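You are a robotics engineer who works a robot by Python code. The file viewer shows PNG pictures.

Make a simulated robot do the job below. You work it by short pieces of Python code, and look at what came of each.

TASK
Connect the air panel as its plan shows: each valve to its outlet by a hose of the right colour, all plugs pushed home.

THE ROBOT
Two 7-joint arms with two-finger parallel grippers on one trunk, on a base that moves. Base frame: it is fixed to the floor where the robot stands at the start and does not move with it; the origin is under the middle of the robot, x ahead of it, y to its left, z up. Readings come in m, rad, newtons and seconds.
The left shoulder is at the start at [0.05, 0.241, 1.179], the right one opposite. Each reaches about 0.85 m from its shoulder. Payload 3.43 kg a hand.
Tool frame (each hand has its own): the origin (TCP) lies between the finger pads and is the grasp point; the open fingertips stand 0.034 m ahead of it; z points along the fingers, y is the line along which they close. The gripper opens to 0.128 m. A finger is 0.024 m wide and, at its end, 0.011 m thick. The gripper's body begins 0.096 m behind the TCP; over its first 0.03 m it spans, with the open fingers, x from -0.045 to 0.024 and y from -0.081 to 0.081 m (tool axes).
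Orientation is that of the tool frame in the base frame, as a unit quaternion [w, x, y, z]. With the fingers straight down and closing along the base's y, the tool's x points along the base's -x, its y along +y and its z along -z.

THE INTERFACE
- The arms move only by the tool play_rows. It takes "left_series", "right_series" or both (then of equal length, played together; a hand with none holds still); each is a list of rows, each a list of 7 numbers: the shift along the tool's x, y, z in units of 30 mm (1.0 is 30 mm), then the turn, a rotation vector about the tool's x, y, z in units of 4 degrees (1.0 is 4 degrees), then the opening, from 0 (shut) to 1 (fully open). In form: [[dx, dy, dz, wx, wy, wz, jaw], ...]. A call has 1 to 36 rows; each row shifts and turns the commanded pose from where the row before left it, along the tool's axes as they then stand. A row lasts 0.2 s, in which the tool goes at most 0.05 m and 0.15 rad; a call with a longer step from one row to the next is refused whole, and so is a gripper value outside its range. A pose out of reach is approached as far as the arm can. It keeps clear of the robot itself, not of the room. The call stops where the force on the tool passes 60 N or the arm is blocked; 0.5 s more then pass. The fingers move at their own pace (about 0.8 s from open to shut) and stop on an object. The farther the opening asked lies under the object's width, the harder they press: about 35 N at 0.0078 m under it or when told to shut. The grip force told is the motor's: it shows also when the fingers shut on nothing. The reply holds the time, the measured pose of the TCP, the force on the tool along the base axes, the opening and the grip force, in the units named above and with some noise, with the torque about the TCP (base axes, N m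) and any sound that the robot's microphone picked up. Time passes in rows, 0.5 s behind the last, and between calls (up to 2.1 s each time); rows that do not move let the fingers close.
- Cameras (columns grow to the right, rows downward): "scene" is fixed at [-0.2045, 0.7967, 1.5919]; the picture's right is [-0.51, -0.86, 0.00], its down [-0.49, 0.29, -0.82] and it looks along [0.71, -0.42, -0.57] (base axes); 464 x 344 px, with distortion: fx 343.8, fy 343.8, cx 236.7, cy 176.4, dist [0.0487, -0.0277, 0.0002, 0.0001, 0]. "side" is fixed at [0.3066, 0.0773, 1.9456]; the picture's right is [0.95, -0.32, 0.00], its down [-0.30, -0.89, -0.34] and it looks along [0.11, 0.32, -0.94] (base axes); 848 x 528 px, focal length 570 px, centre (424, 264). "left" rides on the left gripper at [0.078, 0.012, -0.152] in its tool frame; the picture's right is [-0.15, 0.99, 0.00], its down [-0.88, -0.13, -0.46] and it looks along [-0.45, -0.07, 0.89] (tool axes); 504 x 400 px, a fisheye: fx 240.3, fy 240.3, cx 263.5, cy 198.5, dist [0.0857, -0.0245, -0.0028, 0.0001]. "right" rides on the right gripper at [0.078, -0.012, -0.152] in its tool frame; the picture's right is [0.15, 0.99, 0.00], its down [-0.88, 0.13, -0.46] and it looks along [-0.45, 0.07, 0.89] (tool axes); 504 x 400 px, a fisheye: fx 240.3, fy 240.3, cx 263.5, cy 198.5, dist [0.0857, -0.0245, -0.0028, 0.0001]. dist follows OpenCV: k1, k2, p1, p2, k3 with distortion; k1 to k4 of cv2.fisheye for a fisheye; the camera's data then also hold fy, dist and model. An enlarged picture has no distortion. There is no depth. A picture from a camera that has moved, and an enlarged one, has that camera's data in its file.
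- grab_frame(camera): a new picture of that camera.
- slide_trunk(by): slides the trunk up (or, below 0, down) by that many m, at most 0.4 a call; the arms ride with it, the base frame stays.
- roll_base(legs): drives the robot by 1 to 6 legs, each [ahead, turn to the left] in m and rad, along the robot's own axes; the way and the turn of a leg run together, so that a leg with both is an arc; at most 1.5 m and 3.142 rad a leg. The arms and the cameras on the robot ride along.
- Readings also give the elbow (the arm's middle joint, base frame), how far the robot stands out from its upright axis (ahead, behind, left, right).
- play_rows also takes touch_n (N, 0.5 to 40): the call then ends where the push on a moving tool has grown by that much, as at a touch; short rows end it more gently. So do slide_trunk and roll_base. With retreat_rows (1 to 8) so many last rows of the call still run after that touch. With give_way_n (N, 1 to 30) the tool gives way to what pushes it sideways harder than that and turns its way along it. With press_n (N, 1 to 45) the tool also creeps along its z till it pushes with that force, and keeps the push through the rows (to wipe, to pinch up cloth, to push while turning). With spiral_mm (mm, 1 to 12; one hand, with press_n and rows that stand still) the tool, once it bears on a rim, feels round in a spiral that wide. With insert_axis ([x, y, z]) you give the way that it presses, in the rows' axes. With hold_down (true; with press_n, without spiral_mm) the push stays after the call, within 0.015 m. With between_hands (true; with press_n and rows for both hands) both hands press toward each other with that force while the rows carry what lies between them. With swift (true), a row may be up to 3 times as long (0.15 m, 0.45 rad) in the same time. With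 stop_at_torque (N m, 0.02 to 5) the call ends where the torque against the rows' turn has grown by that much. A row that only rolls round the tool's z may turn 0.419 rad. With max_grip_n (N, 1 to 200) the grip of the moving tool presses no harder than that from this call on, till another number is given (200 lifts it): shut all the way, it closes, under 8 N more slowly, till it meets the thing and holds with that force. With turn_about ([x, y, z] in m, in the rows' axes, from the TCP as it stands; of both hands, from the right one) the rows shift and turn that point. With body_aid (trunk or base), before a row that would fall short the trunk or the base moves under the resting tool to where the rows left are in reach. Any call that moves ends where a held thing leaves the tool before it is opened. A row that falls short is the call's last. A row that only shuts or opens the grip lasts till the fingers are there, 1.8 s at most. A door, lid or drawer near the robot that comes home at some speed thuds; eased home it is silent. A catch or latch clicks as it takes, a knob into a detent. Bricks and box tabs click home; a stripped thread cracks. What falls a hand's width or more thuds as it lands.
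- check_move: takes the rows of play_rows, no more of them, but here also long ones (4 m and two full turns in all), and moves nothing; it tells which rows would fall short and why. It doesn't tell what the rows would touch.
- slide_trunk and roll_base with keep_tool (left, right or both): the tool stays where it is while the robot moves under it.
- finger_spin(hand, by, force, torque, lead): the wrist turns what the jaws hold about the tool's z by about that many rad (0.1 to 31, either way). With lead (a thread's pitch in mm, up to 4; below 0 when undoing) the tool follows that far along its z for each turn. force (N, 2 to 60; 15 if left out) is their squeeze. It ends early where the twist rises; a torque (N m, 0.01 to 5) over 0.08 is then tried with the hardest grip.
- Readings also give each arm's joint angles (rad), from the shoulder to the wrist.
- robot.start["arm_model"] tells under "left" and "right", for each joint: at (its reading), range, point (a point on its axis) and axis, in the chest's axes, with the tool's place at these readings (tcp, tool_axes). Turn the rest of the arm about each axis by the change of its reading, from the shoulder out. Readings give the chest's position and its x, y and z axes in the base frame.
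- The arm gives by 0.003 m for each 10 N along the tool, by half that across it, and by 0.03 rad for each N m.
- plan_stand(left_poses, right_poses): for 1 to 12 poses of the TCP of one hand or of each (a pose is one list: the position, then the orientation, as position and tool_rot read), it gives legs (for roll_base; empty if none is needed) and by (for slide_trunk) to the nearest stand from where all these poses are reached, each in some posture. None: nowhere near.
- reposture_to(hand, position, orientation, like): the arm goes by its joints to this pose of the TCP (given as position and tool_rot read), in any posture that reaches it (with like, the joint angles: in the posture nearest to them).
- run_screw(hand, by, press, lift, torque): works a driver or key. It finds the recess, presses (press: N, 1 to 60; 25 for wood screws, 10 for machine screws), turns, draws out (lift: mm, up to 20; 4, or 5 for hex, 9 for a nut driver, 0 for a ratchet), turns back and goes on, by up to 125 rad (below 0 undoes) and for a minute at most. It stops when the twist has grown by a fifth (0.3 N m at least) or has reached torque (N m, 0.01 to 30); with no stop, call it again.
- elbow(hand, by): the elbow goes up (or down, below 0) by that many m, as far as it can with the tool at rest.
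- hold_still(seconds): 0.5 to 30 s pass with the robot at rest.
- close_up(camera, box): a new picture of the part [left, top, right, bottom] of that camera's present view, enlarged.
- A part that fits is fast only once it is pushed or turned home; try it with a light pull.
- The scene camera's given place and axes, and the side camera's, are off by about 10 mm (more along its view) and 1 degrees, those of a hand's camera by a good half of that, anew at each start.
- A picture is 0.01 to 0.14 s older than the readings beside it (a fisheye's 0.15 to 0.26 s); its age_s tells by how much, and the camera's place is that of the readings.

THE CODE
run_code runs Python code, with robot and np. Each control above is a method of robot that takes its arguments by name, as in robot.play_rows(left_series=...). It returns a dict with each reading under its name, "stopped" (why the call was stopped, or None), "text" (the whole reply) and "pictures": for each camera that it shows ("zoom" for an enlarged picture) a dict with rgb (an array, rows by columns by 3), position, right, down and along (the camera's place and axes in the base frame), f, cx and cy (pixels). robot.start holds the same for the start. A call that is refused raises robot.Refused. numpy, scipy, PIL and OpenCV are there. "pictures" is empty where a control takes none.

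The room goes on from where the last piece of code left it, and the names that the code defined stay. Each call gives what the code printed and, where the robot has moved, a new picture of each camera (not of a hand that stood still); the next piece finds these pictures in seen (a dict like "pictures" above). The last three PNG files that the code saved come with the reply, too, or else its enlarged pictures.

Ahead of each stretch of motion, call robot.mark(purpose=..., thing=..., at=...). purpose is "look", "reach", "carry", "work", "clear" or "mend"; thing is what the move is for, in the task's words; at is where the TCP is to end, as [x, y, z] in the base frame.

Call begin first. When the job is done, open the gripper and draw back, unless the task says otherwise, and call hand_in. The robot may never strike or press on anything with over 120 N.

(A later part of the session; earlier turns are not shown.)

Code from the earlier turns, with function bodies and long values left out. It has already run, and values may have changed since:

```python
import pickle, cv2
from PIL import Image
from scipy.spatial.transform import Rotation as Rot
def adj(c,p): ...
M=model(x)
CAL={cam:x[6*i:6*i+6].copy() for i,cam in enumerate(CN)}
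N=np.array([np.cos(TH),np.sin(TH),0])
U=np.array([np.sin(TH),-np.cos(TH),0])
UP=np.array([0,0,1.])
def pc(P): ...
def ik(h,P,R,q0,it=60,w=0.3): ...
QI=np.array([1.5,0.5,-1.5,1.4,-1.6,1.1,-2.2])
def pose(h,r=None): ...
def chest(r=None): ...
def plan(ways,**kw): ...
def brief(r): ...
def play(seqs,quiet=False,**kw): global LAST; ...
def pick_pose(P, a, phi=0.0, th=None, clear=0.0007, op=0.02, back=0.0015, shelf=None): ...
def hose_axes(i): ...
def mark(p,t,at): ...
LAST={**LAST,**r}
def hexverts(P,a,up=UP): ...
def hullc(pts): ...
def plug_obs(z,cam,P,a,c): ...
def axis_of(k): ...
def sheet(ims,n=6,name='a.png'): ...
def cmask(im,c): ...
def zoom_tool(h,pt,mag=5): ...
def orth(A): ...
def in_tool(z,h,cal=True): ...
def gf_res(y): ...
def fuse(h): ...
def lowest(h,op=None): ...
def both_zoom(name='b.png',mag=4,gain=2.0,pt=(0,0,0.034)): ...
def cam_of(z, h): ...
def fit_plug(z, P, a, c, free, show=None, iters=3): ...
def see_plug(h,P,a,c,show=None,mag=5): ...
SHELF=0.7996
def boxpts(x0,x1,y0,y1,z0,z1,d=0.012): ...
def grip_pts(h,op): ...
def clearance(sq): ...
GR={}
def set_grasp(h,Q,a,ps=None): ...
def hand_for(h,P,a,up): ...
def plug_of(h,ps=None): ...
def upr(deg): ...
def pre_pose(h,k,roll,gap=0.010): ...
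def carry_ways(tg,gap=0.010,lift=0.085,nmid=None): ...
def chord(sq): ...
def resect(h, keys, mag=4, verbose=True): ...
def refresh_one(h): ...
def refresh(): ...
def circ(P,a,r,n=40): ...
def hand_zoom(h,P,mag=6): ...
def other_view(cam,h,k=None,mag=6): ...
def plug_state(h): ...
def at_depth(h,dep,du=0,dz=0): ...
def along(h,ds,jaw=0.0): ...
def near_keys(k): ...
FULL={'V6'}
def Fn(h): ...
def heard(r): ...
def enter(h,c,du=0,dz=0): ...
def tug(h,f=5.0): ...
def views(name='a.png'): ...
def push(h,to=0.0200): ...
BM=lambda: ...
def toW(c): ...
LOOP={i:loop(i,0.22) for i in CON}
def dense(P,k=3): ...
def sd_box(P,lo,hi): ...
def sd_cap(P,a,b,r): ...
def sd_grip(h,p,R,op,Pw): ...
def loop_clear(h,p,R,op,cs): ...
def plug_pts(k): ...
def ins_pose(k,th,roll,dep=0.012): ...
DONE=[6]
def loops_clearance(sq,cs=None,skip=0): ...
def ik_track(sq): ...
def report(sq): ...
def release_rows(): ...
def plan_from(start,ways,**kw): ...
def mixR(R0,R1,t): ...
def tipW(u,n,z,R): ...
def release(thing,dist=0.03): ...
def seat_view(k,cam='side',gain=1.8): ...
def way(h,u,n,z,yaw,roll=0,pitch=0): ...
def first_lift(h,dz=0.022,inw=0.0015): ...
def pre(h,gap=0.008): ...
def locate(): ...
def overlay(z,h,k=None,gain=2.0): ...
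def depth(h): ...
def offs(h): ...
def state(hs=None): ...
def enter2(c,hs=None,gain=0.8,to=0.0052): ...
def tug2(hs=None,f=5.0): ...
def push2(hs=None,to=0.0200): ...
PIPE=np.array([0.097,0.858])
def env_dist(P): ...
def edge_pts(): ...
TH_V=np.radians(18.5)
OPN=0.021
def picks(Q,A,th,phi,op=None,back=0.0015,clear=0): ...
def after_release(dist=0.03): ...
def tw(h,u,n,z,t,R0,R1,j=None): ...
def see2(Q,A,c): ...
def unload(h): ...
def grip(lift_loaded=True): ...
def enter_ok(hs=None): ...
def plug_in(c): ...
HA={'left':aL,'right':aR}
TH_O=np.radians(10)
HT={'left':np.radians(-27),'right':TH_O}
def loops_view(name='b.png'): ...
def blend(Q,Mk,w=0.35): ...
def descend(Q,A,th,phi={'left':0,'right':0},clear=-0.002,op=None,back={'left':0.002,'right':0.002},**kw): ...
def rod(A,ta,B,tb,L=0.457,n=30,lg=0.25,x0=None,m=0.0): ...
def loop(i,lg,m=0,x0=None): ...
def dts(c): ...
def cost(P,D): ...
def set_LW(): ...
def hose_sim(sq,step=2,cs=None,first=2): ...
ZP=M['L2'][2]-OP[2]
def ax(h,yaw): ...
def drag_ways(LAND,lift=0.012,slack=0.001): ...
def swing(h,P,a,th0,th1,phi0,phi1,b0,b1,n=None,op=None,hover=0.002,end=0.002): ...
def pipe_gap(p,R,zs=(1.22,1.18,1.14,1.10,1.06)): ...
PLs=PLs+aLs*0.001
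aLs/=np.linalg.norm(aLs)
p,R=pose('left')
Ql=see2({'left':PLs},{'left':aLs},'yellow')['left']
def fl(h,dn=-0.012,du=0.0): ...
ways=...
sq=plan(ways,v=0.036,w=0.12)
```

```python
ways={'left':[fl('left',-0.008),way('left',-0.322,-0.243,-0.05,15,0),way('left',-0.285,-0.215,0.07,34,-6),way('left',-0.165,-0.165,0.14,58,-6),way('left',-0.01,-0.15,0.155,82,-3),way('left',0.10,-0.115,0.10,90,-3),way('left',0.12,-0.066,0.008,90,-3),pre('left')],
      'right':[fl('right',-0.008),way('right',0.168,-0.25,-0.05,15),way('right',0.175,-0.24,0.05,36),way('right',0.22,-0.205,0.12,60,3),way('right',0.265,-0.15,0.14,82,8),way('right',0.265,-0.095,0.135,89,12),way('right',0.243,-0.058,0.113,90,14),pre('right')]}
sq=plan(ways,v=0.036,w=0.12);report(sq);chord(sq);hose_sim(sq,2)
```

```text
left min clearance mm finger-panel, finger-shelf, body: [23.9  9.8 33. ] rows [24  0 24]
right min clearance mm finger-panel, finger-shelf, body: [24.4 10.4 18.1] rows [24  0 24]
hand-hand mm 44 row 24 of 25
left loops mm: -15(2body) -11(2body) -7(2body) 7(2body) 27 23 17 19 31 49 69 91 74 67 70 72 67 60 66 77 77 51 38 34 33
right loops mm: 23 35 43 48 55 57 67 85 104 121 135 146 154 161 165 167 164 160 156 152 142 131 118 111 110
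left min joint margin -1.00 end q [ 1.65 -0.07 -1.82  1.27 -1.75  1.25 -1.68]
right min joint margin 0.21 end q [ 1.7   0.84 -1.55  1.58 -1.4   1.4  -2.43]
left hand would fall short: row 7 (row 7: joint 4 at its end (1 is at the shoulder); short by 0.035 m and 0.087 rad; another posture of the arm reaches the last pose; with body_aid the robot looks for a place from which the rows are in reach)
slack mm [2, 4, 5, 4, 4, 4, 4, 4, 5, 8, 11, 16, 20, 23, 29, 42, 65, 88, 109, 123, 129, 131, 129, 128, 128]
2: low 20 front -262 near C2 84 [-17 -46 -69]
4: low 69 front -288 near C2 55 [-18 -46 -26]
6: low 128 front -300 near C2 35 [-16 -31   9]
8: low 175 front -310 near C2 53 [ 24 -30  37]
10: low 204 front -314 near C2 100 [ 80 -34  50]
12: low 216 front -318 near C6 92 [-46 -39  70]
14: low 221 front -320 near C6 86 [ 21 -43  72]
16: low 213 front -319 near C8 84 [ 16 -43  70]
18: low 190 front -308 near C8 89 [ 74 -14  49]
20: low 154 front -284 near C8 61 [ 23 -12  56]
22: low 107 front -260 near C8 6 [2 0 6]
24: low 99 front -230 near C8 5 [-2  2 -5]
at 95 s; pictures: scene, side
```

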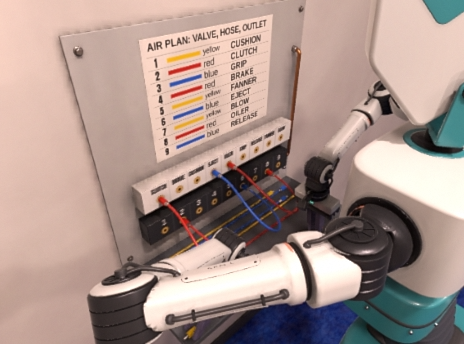

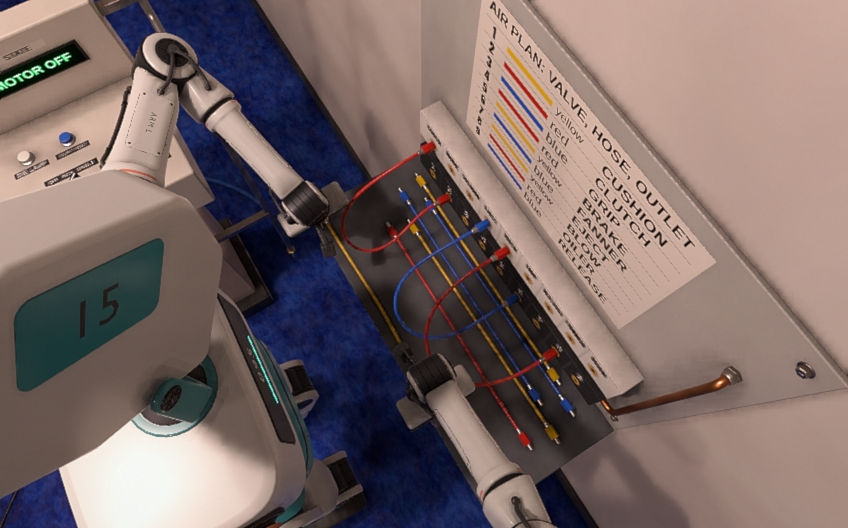

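```python
ways['left']=[fl('left',-0.008),way('left',-0.322,-0.245,-0.05,15,0),way('left',-0.285,-0.222,0.07,34,10),way('left',-0.165,-0.17,0.14,58,8),way('left',-0.01,-0.15,0.155,82,0),way('left',0.10,-0.115,0.10,90,-3),way('left',0.12,-0.066,0.008,90,-3),pre('left')]
sq=plan(ways,v=0.036,w=0.12);report(sq);chord(sq)
```

```text
left min clearance mm finger-panel, finger-shelf, body: [23.9  9.8 33. ] rows [24  0 24]
right min clearance mm finger-panel, finger-shelf, body: [24.4 10.4 18.1] rows [24  0 24]
hand-hand mm 44 row 24 of 25
left loops mm: -15(2body) -10(2body) -5(2body) 9 25 21 22 20 29 52 73 93 74 65 71 71 67 60 66 77 77 51 38 34 33
right loops mm: 23 35 43 48 55 57 67 84 102 119 134 146 154 160 165 167 164 160 156 151 142 130 118 111 110
left min joint margin 0.10 end q [ 1.65 -0.07 -1.82  1.27 -1.74  1.25 -1.68]
right min joint margin 0.21 end q [ 1.7   0.84 -1.55  1.58 -1.4   1.4  -2.43]
every row is in reach
slack mm [2, 4, 5, 4, 4, 4, 4, 4, 6, 9, 12, 16, 20, 23, 29, 42, 65, 89, 110, 124, 129, 131, 129, 128, 128]
at 95 s; pictures: scene, side
```

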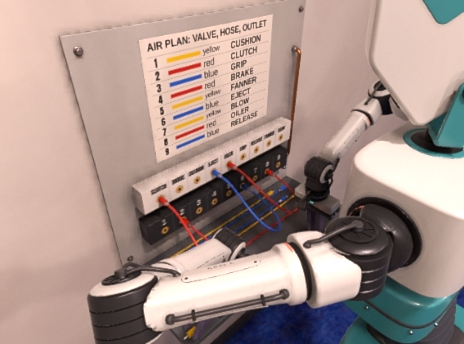

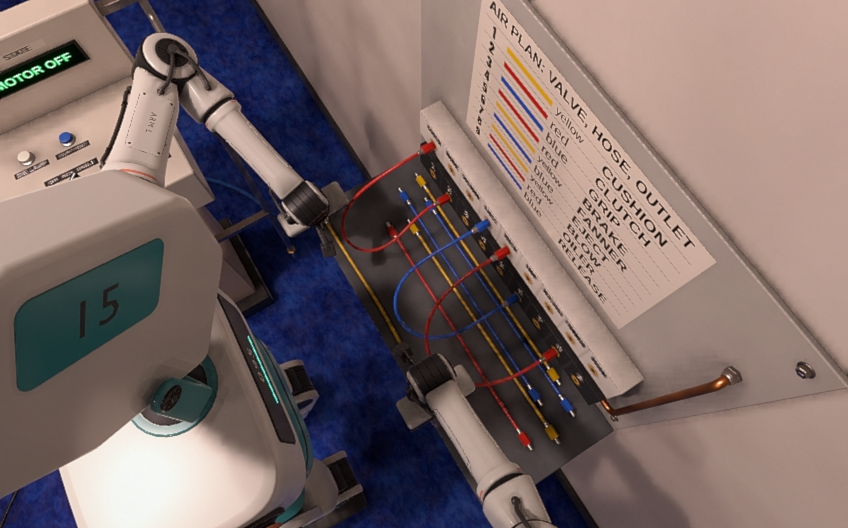

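```python
mark('reach','yellow hose, left plug',pose('left')[0])
if grip():
    before=overlay(hand_zoom('left',plug_of('left')[0],6),'left')
    sq=plan(ways,v=0.036,w=0.12)
    mark('carry','yellow hose',sq['left'][-1][0]);r=play(sq);locate();views()
    Image.fromarray(np.hstack([cv2.resize(before,(400,400)),other_view('right','left','V7'),other_view('scene','left','V7'),other_view('scene','right','O9')])).save('b.png')
```

```text
grip [(0.0144, 35.2, array([-0.8, -0.1,  2.5])), (0.0142, 35.5, array([-0.3,  0.4, -1. ]))]
left rows 25 err mm [-0.6  0.3  2.6] rot deg [ 0.26 -0.29 -0.15]
right rows 25 err mm [-1.  -0.  -0.6] rot deg [ 0.15 -0.3  -0.12]
t 101.7 stopped: None
  left pc [117.7338 -46.038   34.1202] F(u,n,z) [-0.2  1.1 -0.8] T [0.02, 0.01, -0.03] open 0.0144 grip 34.9 q [ 1.64 -0.06 -1.8   1.28 -1.77  1.25 -1.68]
  right pc [246.0211 -42.0596 137.6202] F(u,n,z) [-0.1  0.8 -0.1] T [0.0, 0.0, 0.02] open 0.0142 grip 35.4 q [ 1.83  0.83 -1.75  1.58 -1.32  1.3  -2.44]
  > left joints allow a turn about the tool's z of: [1.222, -5.061]
  > right joints allow a turn about the tool's z of: [5.585, -0.524]
left resect ['V5', 'V9', 'V4'] shift mm [-0.95 -0.19 -0.16] rot mrad [-0.8 -0.1  1.4] rms 0.25
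left V7 off u -0.6 z 2.4  tip depth -7.4 axis [0.001 1.    0.005]
right resect ['O7', 'O8', 'V9'] shift mm [-0.33 -2.84 -0.57] rot mrad [-0.5  2.5 -0.6] rms 0.66
right O9 off u -1.2 z -1.7  tip depth -11.0 axis [0.002 1.    0.   ]
at 102 s; pictures: scene, right, left, side, a.png, b.png
```

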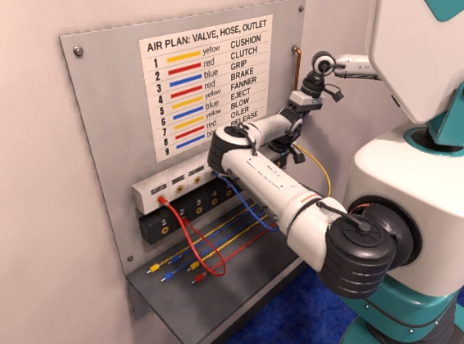

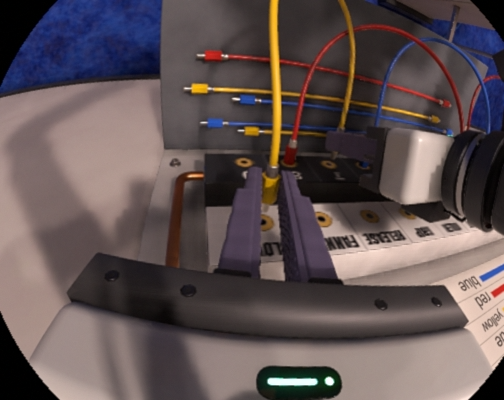

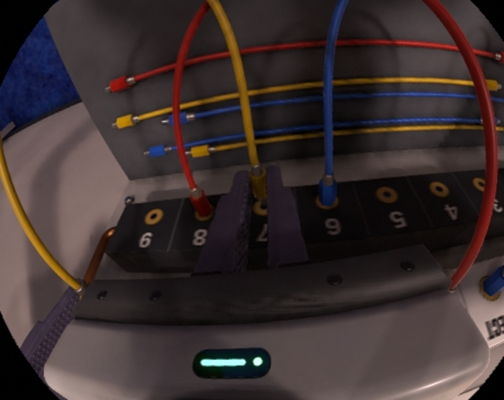

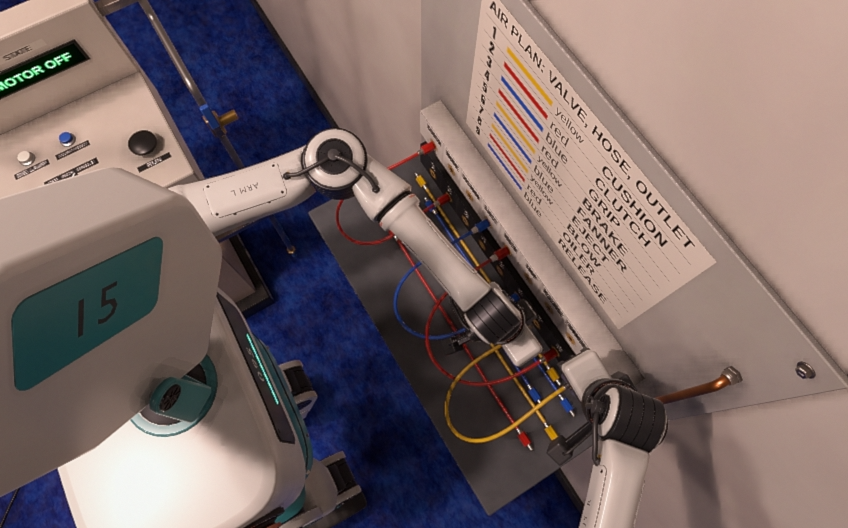

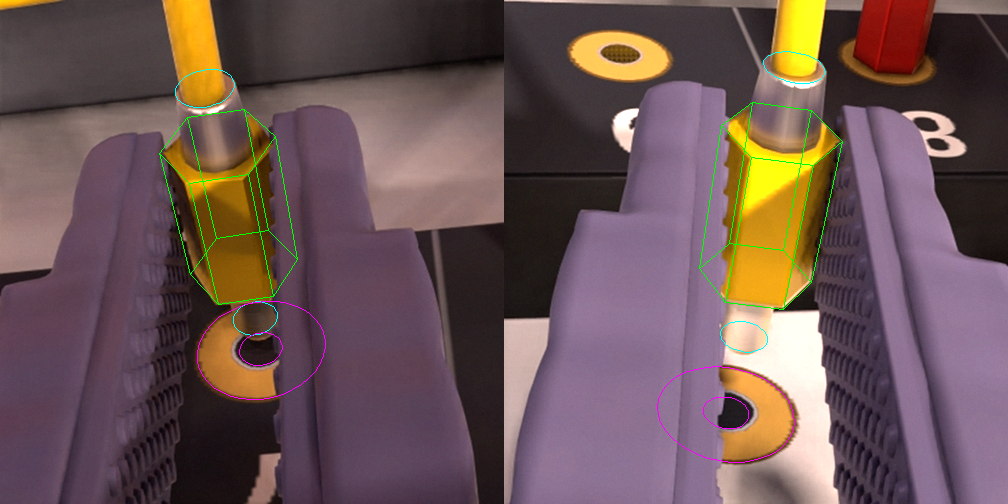

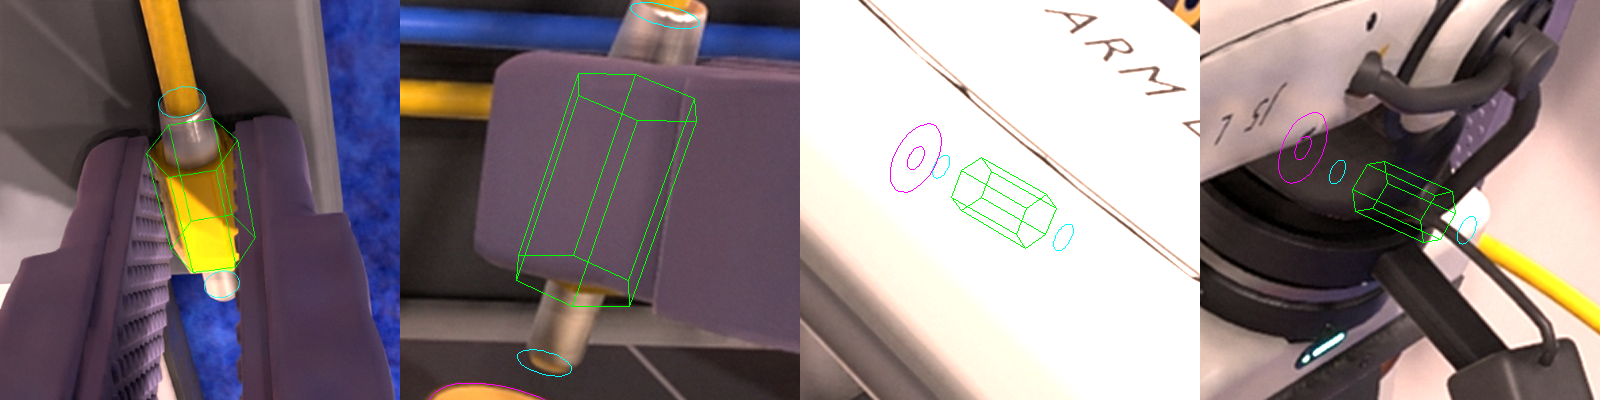

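```python
g,at=GR['left'];GR['left']=(g+np.array([0.0003,0,-0.0004]),at)
def plug_in(c):
    enter2(c,gain=0.85,to=0.0056)
    return enter_ok() and push2(to=0.0205) and tug2(f=6.0)
ok=plug_in('yellow');print(ok);views()
```

```text
None []
left V7 off u 0.0 z 0.6  tip depth 3.0 axis [ 0.004  1.    -0.005]
    F [ 0.8 -4.1 -0.1]
right O9 off u -0.1 z 1.0  tip depth 5.5 axis [ 0.001  1.    -0.011]
    F [ 2.2 -5.6  0.3]
None ['heard: snap, snap']
left V7 off u -0.1 z 0.8  tip depth 11.4 axis [ 0.003  1.    -0.017]
    F [ -2.  -13.6  -0.3]
right O9 off u 0.2 z 1.2  tip depth 13.7 axis [-0.007  1.    -0.016]
    F [  2.2 -14.1   1.8]
None []
left V7 off u -0.0 z 0.5  tip depth 12.5 axis [0.002 1.    0.003]
    F [2.6 0.3 3.2]
right O9 off u 0.4 z 1.1  tip depth 13.2 axis [-0.     1.     0.008]
    F [-1.6  5.9 -1.7]
V7 NOT SURE
O9 HOLDS
False
at 106 s; pictures: scene, right, left, side, a.png
```

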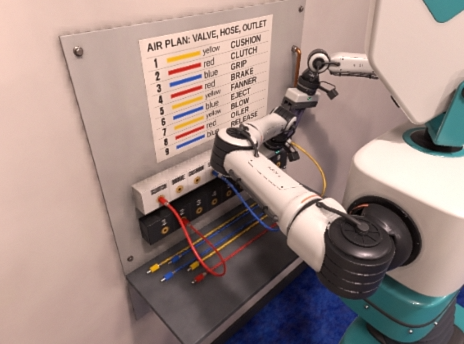

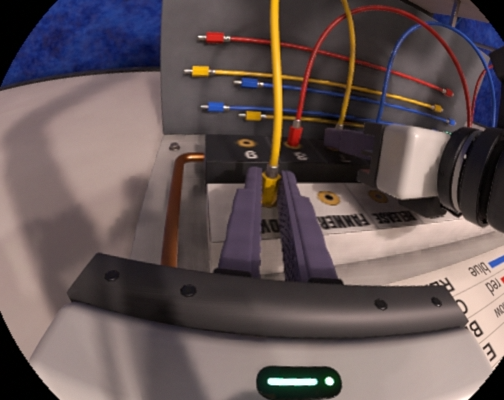

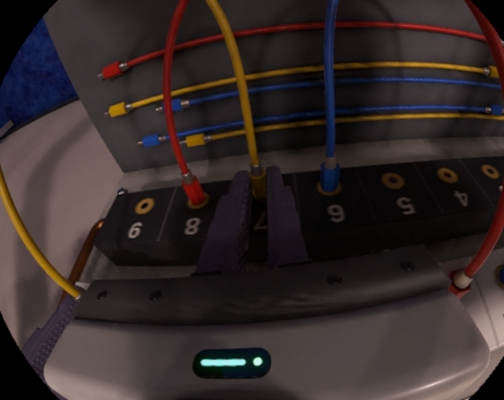

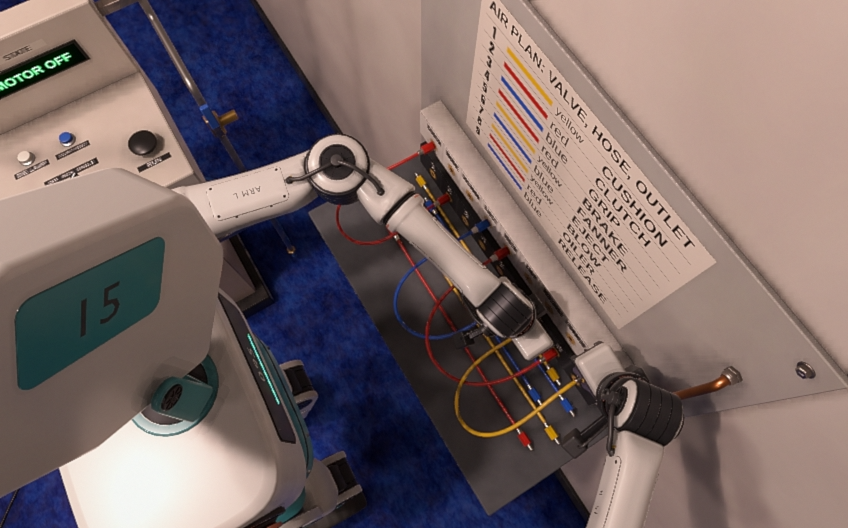

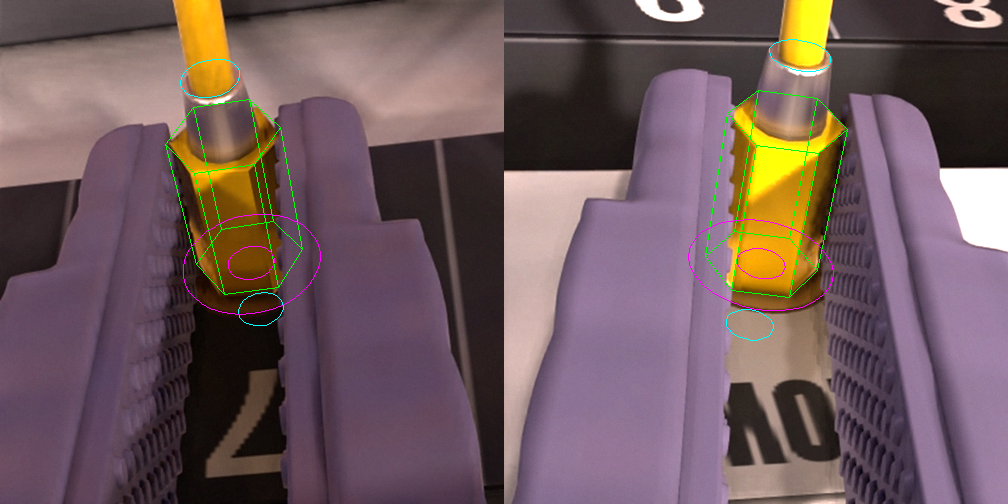

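```python
print(tug2(['left'],f=7.0))
```

```text
None []
left V7 off u -0.3 z 0.3  tip depth 12.2 axis [0.005 1.    0.013]
    F [ 4.8 10.1 -0.3]
V7 HOLDS
True
at 107 s; pictures: scene, side, 925_zoom.png, 926_zoom.png, 927_zoom.png
```

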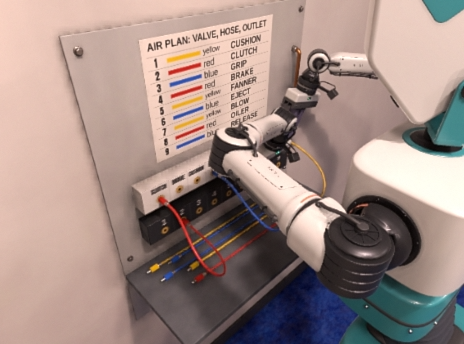

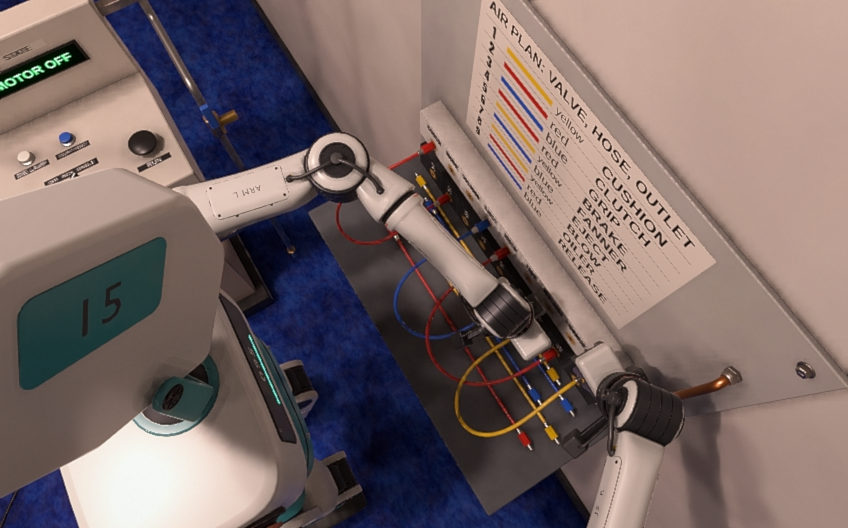

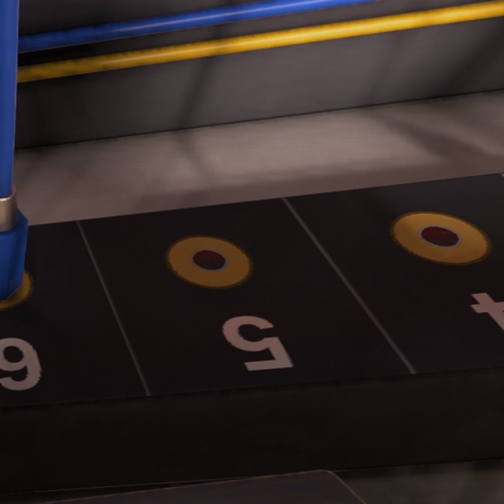

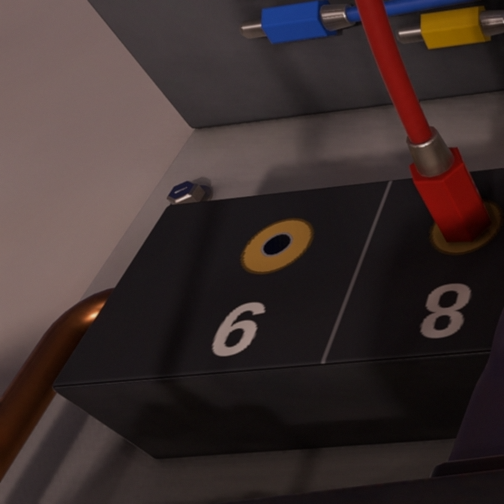

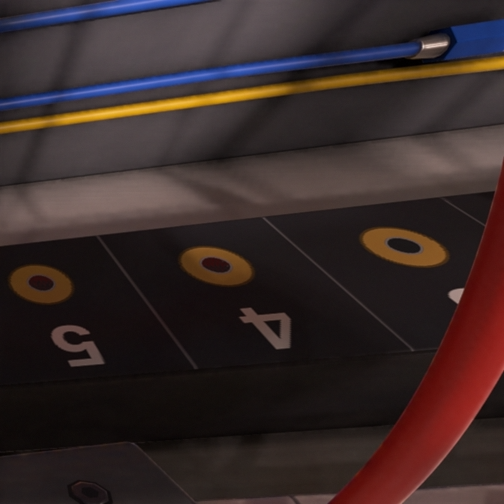

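```python
DONE.append(7)
def temp_search(i,phis=(0,)):
    for h,s,j in(('left','L',0),('right','R',1)):
        for phi in phis:
            o=[]
            for th in(-5,-10,-15,-20,-25,-30,-35,-40,-45,-50,-55,-60):
                p,R=pick_pose(M[s+str(i)],hose_axes(i)[j],th=np.radians(th),phi=np.radians(phi),op=OPN,back=0.004,shelf=SHELF)
                f,b=grip_pts(h,OPN);e=min(env_dist(b@R.T+p).min(),env_dist(f@R.T+p)[:3].min());o.append('%d:%d/%d'%(th,loop_clear(h,p,R,OPN,DONE)[0]*1000,e*1000))
            print(s,i,'phi',phi,' '.join(o))
def land_search(thF,nn=-0.228,phi=8):
    for uc in np.arange(-0.08,0.081,0.02):
        o=[]
        for h,s in(('left',-1),('right',1)):
            P=toW([uc+s*0.25,nn,ZP]);cl=[loop_clear(h,*pick_pose(P,s*U,th=t,phi=np.radians(phi),op=OPN,back=0.002,shelf=SHELF),OPN,DONE) for t in np.linspace(np.radians(-35),thF[h],7)]
            o.append(h[0]+' '+' '.join('%4d%s'%(d*1000,'    ' if d>0 else '(%d%s)'%(c,pt[:1])) for d,c,pt in cl))
        print('%+.2f'%uc,' | '.join(o))
temp_search(3);land_search({'left':TH_O,'right':TH_V})
```

```text
L 3 phi 0 -5:-24/46 -10:-42/45 -15:-24/45 -20:-7/45 -25:-6/45 -30:-14/45 -35:-21/45 -40:-8/45 -45:3/45 -50:20/46 -55:37/48 -60:54/36
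R 3 phi 0 -5:0/47 -10:-6/47 -15:-17/47 -20:-10/48 -25:4/51 -30:22/53 -35:40/53 -40:58/54 -45:75/56 -50:92/60 -55:109/65 -60:125/64
-0.08 l  103       83       66       53       44       29        6     | r   -3(7b)  -20(7b)  -13(7b)    0(7b)    7       12       12    
-0.06 l   88       72       59       50       32        9       -9(2b) | r   13       -9(7b)  -18(7b)   -9(7b)    2        6       10    
-0.04 l   76       64       53       33       12       -8(2b)  -23(2b) | r   29        7      -12(7b)  -16(7b)   -7(7b)    5        6    
-0.02 l   67       52       34       14       -6(2b)  -23(2b)  -19(2b) | r   46       25        3      -13(7b)  -15(7b)   -6(7b)    5    
+0.00 l   51       34       15       -5(2b)  -23(2b)  -18(2b)   -6(2b) | r   63       43       22        0      -15(7b)  -15(7b)   -6(7b)
+0.02 l   33       16       -3(2b)  -22(2b)  -17(2b)   -6(2b)    0(2f) | r   81       61       41       19       -2(7b)  -15(7b)  -16(7b)
+0.04 l   17       -1(2b)  -21(2b)  -18(2b)   -6(2b)    1        7     | r   98       80       60       38       14       -5(7b)  -18(7b)
+0.06 l    0      -18(2b)  -19(2b)   -6(2b)    4        8       19     | r  111       91       74       57       33        9       -9(7b)
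+0.08 l  -15(2b)  -21(2b)   -6(2b)    4        7       21       34     | r  126      102       81       64       51       27        4
at 107 s; pictures: none, as the robot has not moved
```

```python
cp,cR=chest()
for dh in(0,0.08,0.12,0.16):
    cR2=Rot.from_rotvec([0,0,dh]).as_matrix()@cR;o=[]
    for h,k,th,roll in(('right','V4',18.5,-17),('left','V5',18.5,16),('left','O7',10,-12),('right','V9',18.5,25),('right','O3',10,12),('right','O6',10,0),('left','V1',18.5,-22)):
        for d in(0,1):
            p,R=ins_pose(k,th,roll);p=p-N*0.045*d-R[:,2]*0.13*d*(k[0]=='V')
            q,e,mg=ik(h,cR2.T@(p-cp),cR2.T@R,QI);o.append('%s%s:%.2f%s'%(k,'^' if d else '',mg,'' if e<1e-3 else '!'))
    S=cp+cR2@np.array([0.05,0.2411,0]);print(dh,' '.join(o),'shoulder-pipe %.3f'%np.linalg.norm(S[:2]-PIPE))
for roll in(-22,-18,-15,-12): print(roll,loop_clear('right',*ins_pose('V4',18.5,roll),0.0145,DONE))
```

```text
0 V4:0.00 V4^:0.00! V5:0.43 V5^:0.36 O7:0.42 O7^:0.48 V9:0.49 V9^:0.51 O3:0.20 O3^:0.29 O6:0.55 O6^:0.56 V1:0.54 V1^:0.47 shoulder-pipe 0.394
0.08 V4:0.13 V4^:0.08 V5:0.31 V5^:0.27 O7:0.29 O7^:0.37 V9:0.52 V9^:0.50 O3:0.34 O3^:0.40 O6:0.54 O6^:0.55 V1:0.51 V1^:0.54 shoulder-pipe 0.399
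0.12 V4:0.19 V4^:0.13 V5:0.26 V5^:0.23 O7:0.22 O7^:0.31 V9:0.53 V9^:0.47 O3:0.40 O3^:0.46 O6:0.54 O6^:0.54 V1:0.50 V1^:0.53 shoulder-pipe 0.403
0.16 V4:0.25 V4^:0.18 V5:0.20 V5^:0.18 O7:0.15 O7^:0.25 V9:0.53 V9^:0.44 O3:0.47 O3^:0.52 O6:0.53 O6^:0.54 V1:0.48 V1^:0.53 shoulder-pipe 0.407
-22 (np.float64(0.011218793590815616), 6, 'finger')
-18 (np.float64(0.004361971051063751), 6, 'finger')
-15 (np.float64(-0.0010480431045623755), 6, 'finger')
-12 (np.float64(-0.005933736686035807), 6, 'finger')
at 107 s; pictures: none, as the robot has not moved
```

```python
def release_to(thing,after,**kw):
    st={};ways={}
    for h in after:
        p,R=pose(h);F=Fn(h)
        LAST[h+'_position']=p-N*np.clip(F[1]/2200,0,0.004)-U*(F[0]/3500 if abs(F[0])>1.5 else 0)
        st[h]=[(p,R,0.0),(p,R,OPN)];ways[h]=[(p-R[:,2]*0.028,R,OPN)]+after[h]
    return plan_from(st,ways,**kw)
RL0,RR0=pose('left')[1],pose('right')[1];pl_=pose('left')[0]
sq=release_to('yellow hose',{'left':[(pl_-RL0[:,2]*0.11-N*0.005,RL0,OPN),tw('left',0.10,-0.10,0.165,0,RL0,RL0)],'right':[tw('right',0.258,-0.055,0.155,0,RR0,RR0),tw('right',0.30,-0.105,0.16,0,RR0,RR0)]},v=0.034)
clearance(sq);loops_clearance(sq)
mark('clear','yellow hose',sq['left'][-1][0]);r=play(sq,quiet=True);print(r['stopped'],heard(r))
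mark('reach','red hose',M['L3'])
r=robot.roll_base(legs=[[0,0.125]]);LAST={**LAST,**r};brief(r);print(r['robot x, y, heading']);refresh()
```

```text
left min clearance mm finger-panel, finger-shelf, body: [  3.2 119.3  14. ] rows [1 1 0]
right min clearance mm finger-panel, finger-shelf, body: [  4.1 224.5  -1.2] rows [1 1 0]
hand-hand mm 44 row 1 of 10
left loops mm: -1(7tip) 2(7tip) 2(7tip) 17 48 80 86 89 96 99
right loops mm: -1(7tip) 1(7tip) 2(7tip) 16 29 39 48 58 67 71
None []
t 111.2 stopped: None
  left pc [  42.1152 -101.7802  199.5202] F(u,n,z) [ 0.6 -0.4 -0.2] T [-0.01, 0.03, 0.02] open 0.0212 grip 0.1 q [ 1.92  0.04 -1.58  1.51 -1.54  1.53 -1.59]
  right pc [247.1561 -76.246  194.2202] F(u,n,z) [-0.  -0.2 -0.5] T [0.01, 0.04, -0.02] open 0.0214 grip 0.1 q [ 1.99  1.09 -1.73  1.78 -1.24  1.46 -2.48]
[-0.0062, 0.2292, 0.3]
at 111 s; pictures: scene, right, left, side
```

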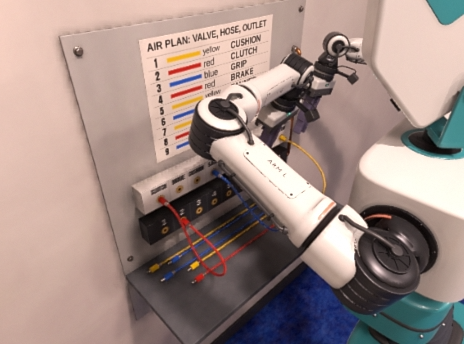

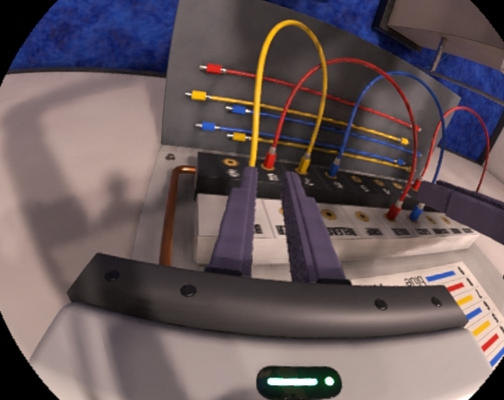

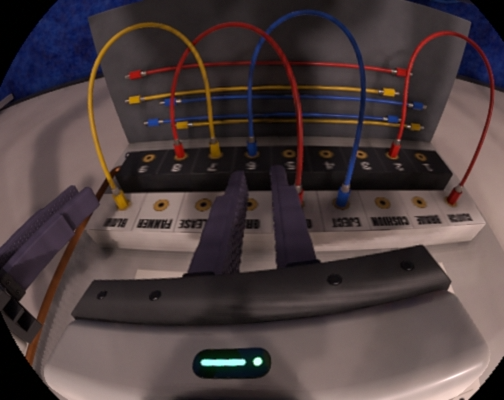

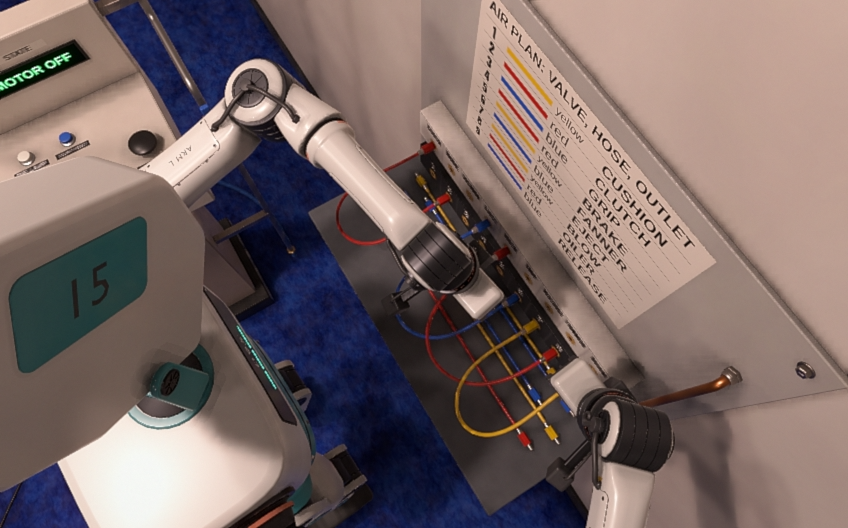

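```python
def temp_picks(i,thL,thR,phL=0,phR=0,back=0.004):
    global HA,HT,HP
    aL,aR=hose_axes(i);HA={'left':aL,'right':aR};HT={'left':np.radians(thL),'right':np.radians(thR)};HP={'left':phL,'right':phR}
    return {h:pick_pose(M[s+str(i)],HA[h],th=HT[h],phi=np.radians(HP[h]),op=OPN,back=back,shelf=SHELF,clear=0) for h,s in(('left','L'),('right','R'))}
PK_=temp_picks(3,-50,-29)
RL0,RR0=pose('left')[1],pose('right')[1];RL1,RR1=PK_['left'][1],PK_['right'][1]
ways={'left':[tw('left',-0.15,-0.10,0.17,0.15,RL0,RL1),tw('left',-0.305,-0.11,0.11,0.45,RL0,RL1),tw('left',-0.305,-0.113,-0.01,0.82,RL0,RL1),tw('left',-0.25,-0.113,-0.075,1,RL0,RL1),(PK_['left'][0]+UP*0.016-U*0.004,RL1,OPN)],
      'right':[tw('right',0.29,-0.095,0.145,0.15,RR0,RR1),tw('right',0.325,-0.11,0.09,0.45,RR0,RR1),tw('right',0.32,-0.114,-0.01,0.82,RR0,RR1),tw('right',0.293,-0.114,-0.075,1,RR0,RR1),(PK_['right'][0]+UP*0.016,RR1,OPN)]}
sq=plan(ways);report(sq)
def pipe_gap(p,R,zs=(1.22,1.18)):
    cp,cR=chest();S=cp+cR@np.array([0.05,0.2411,0]);Wr=p-R[:,2]*0.236;d=np.linalg.norm(Wr-S);a=(Wr-S)/d;l1,l2=0.3107,0.3006
    x_=(l1*l1-l2*l2+d*d)/(2*d);r_=np.sqrt(l1*l1-x_*x_);b1=np.cross(UP,a);b1/=np.linalg.norm(b1);b2=np.cross(a,b1);o=[]
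    an=np.linspace(-1.5,1.2,200);E=S+a*x_+r_*(np.cos(an)[:,None]*b1+np.sin(an)[:,None]*b2)
    for z in zs:
        e=E[np.abs(E[:,2]-z).argmin()];t=np.linspace(0,1,30)[:,None];F=e+(Wr-e)*t;o.append(np.linalg.norm(F[:,:2]-PIPE,axis=1).min())
    return round(min(o)*1000)
print('pipe',[pipe_gap(p,R) for p,R,j in sq['left']])
```

```text
left min clearance mm finger-panel, finger-shelf, body: [78.8 17.5 47.7] rows [ 0 22 22]
right min clearance mm finger-panel, finger-shelf, body: [58.1 17.5 47.3] rows [ 0 22  0]
hand-hand mm 111 row 0 of 23
left loops mm: 63 63 65 65 67 79 83 60 46 40 34 33 29 33 45 58 72 83 89 88 59 34 25
right loops mm: 48 50 53 52 52 51 52 52 52 52 52 51 51 55 62 69 78 89 93 71 47 28 23
left min joint margin 0.47 end q [ 1.03  0.93 -1.47  1.27 -0.82  1.09 -1.72]
right min joint margin 0.44 end q [ 1.12  1.23 -1.53  1.6  -1.21  1.01 -1.34]
every row is in reach
pipe [362, 336, 303, 268, 233, 198, 166, 136, 112, 97, 92, 91, 89, 86, 83, 81, 80, 79, 81, 86, 95, 103, 105]
at 111 s; pictures: scene, side
```

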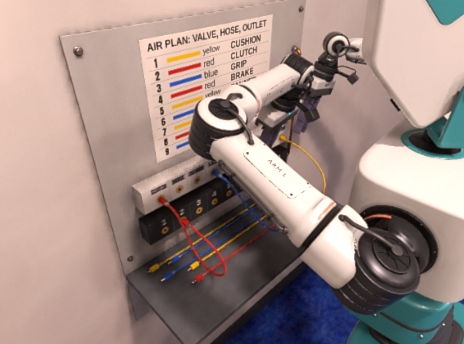

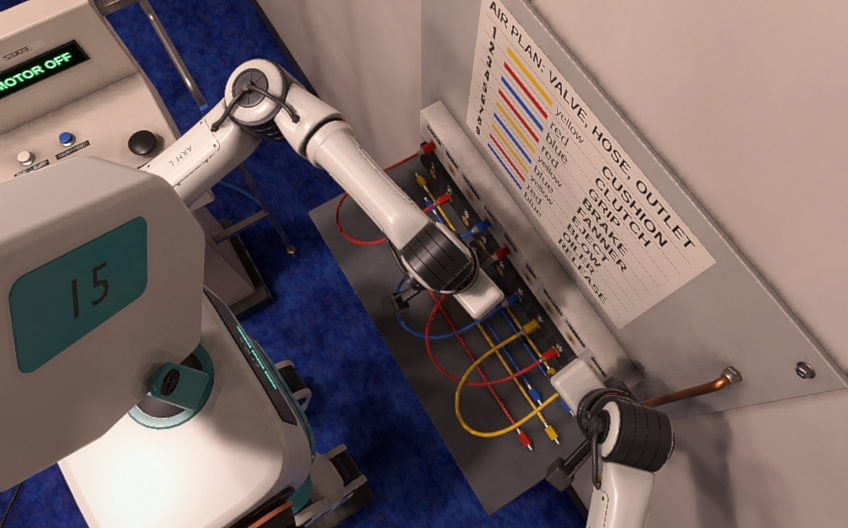

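```python
ways['left'][1]=tw('left',-0.29,-0.11,0.125,0.42,RL0,RL1);ways['left'][2]=tw('left',-0.275,-0.113,0.0,0.8,RL0,RL1);ways['left'][3]=tw('left',-0.24,-0.113,-0.072,1,RL0,RL1)
sq=plan(ways);loops_clearance(sq);print('pipe',min(pipe_gap(p,R) for p,R,j in sq['left']))
mark('reach','red hose',PK_['left'][0]);r=play(sq,quiet=True);refresh();print(r['stopped'],heard(r),LAST['left_elbow'],LAST['left_joint angles'])
Q=see2({'left':M['L3'],'right':M['R3']},HA,'red')
```

```text
left loops mm: 63 63 65 65 67 78 84 62 49 44 39 31 17 11 20 31 46 57 66 71 55 33 25
right loops mm: 48 50 53 52 52 51 52 52 52 52 52 51 52 56 64 70 79 89 93 75 50 30 23
pipe 86
None [] [0.0742, 0.7511, 1.1336] [1.119, 0.93, -1.611, 1.274, -0.728, 1.052, -1.763]
left plug moved by [ 0.7 -0.1  0. ] score 0.160
right plug moved by [-2.  -0.4  0. ] score 0.147
at 116 s; pictures: scene, right, left, side, a.png
```

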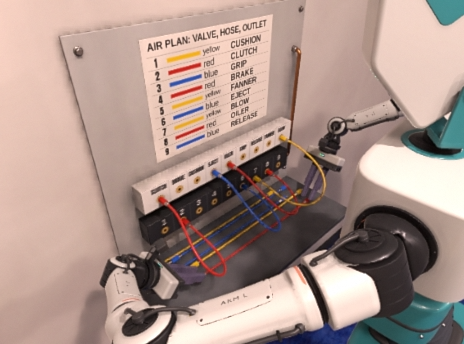

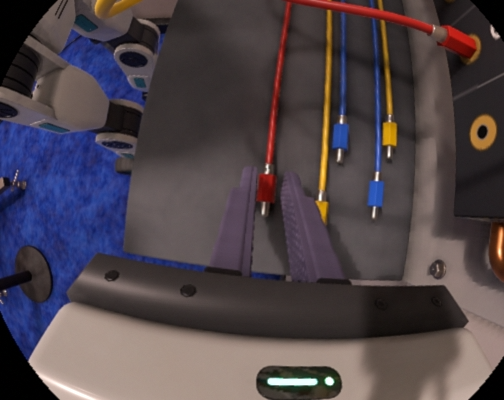

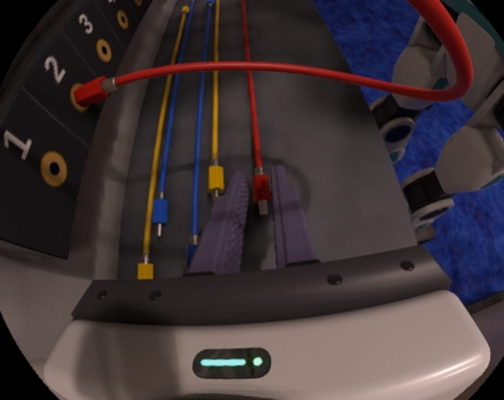

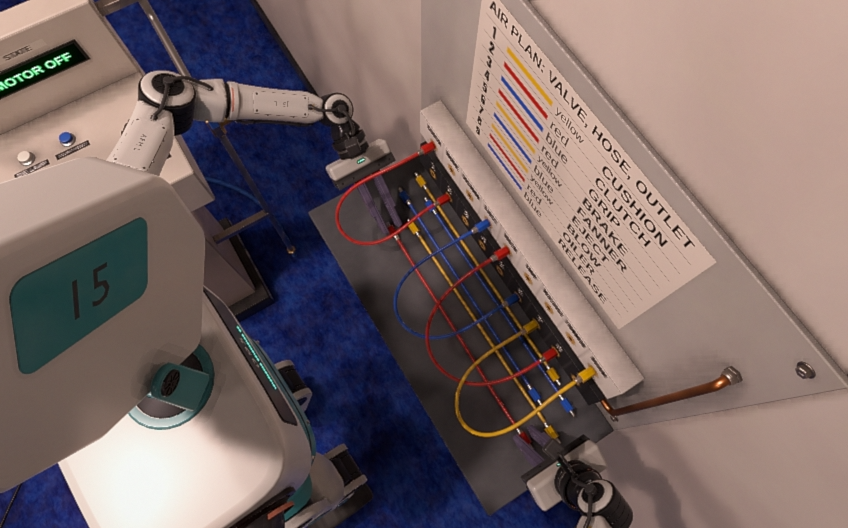

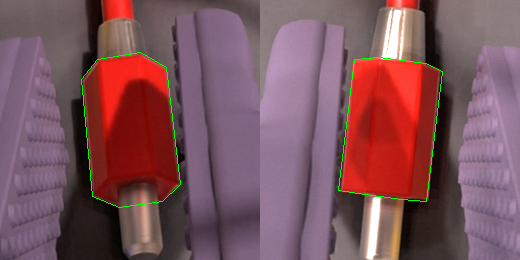

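```python
sheet([seat_view(k) for k in sorted(FULL)],4,'c.png')
zv=[adj(robot.close_up(camera=cam,box=box)['pictures']['zoom'],CAL[cam]) for cam,box in(('side',[300,120,640,470]),('scene',[120,130,350,320]))]
D=dts('yellow');res_=[]
for lg in(0.14,0.155):
    x0=None
    for m in(-4,-2,0,2,4): x0=loop(7,lg,m,x0);res_.append((round(float(cost(x0,D)),2),lg,m,x0))
res_.sort(key=lambda t:t[0]);print([t[:3] for t in res_[:4]]);LOOP[7]=res_[0][3];set_LW();loops_view()
descend(Q,HA,HT,back={'left':0.008,'right':0.004},clear={'left':-0.0018,'right':-0.002})
Q=see2({'left':M['L3'],'right':M['R3']},HA,'red')
for h in Q: set_grasp(h,Q[h],HA[h])
```

```text
[(0.41, 0.155, -4), (0.76, 0.14, -4), (0.91, 0.155, -2), (0.98, 0.14, -2)]
left lowest mm over shelf -0.3 F [-0.  -0.5  1.4]
right lowest mm over shelf 0.3 F [ 0.9 -2.   5.6]
None []
left plug moved by [ 0.2 -0.3  0. ] score 0.156
right plug moved by [ 0.5 -0.1  0. ] score 0.130
left plug in tool mm [-6.6831  1.0718 28.6833] axis [-0.6393 -0.0005 -0.769 ] lean -50.25980744477246
right plug in tool mm [-3.3431 -0.4663 30.9366] axis [-0.8723 -0.0023 -0.4889] lean -29.26749889499963
at 118 s; pictures: scene, right, left, side, c.png, b.png, a.png
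```

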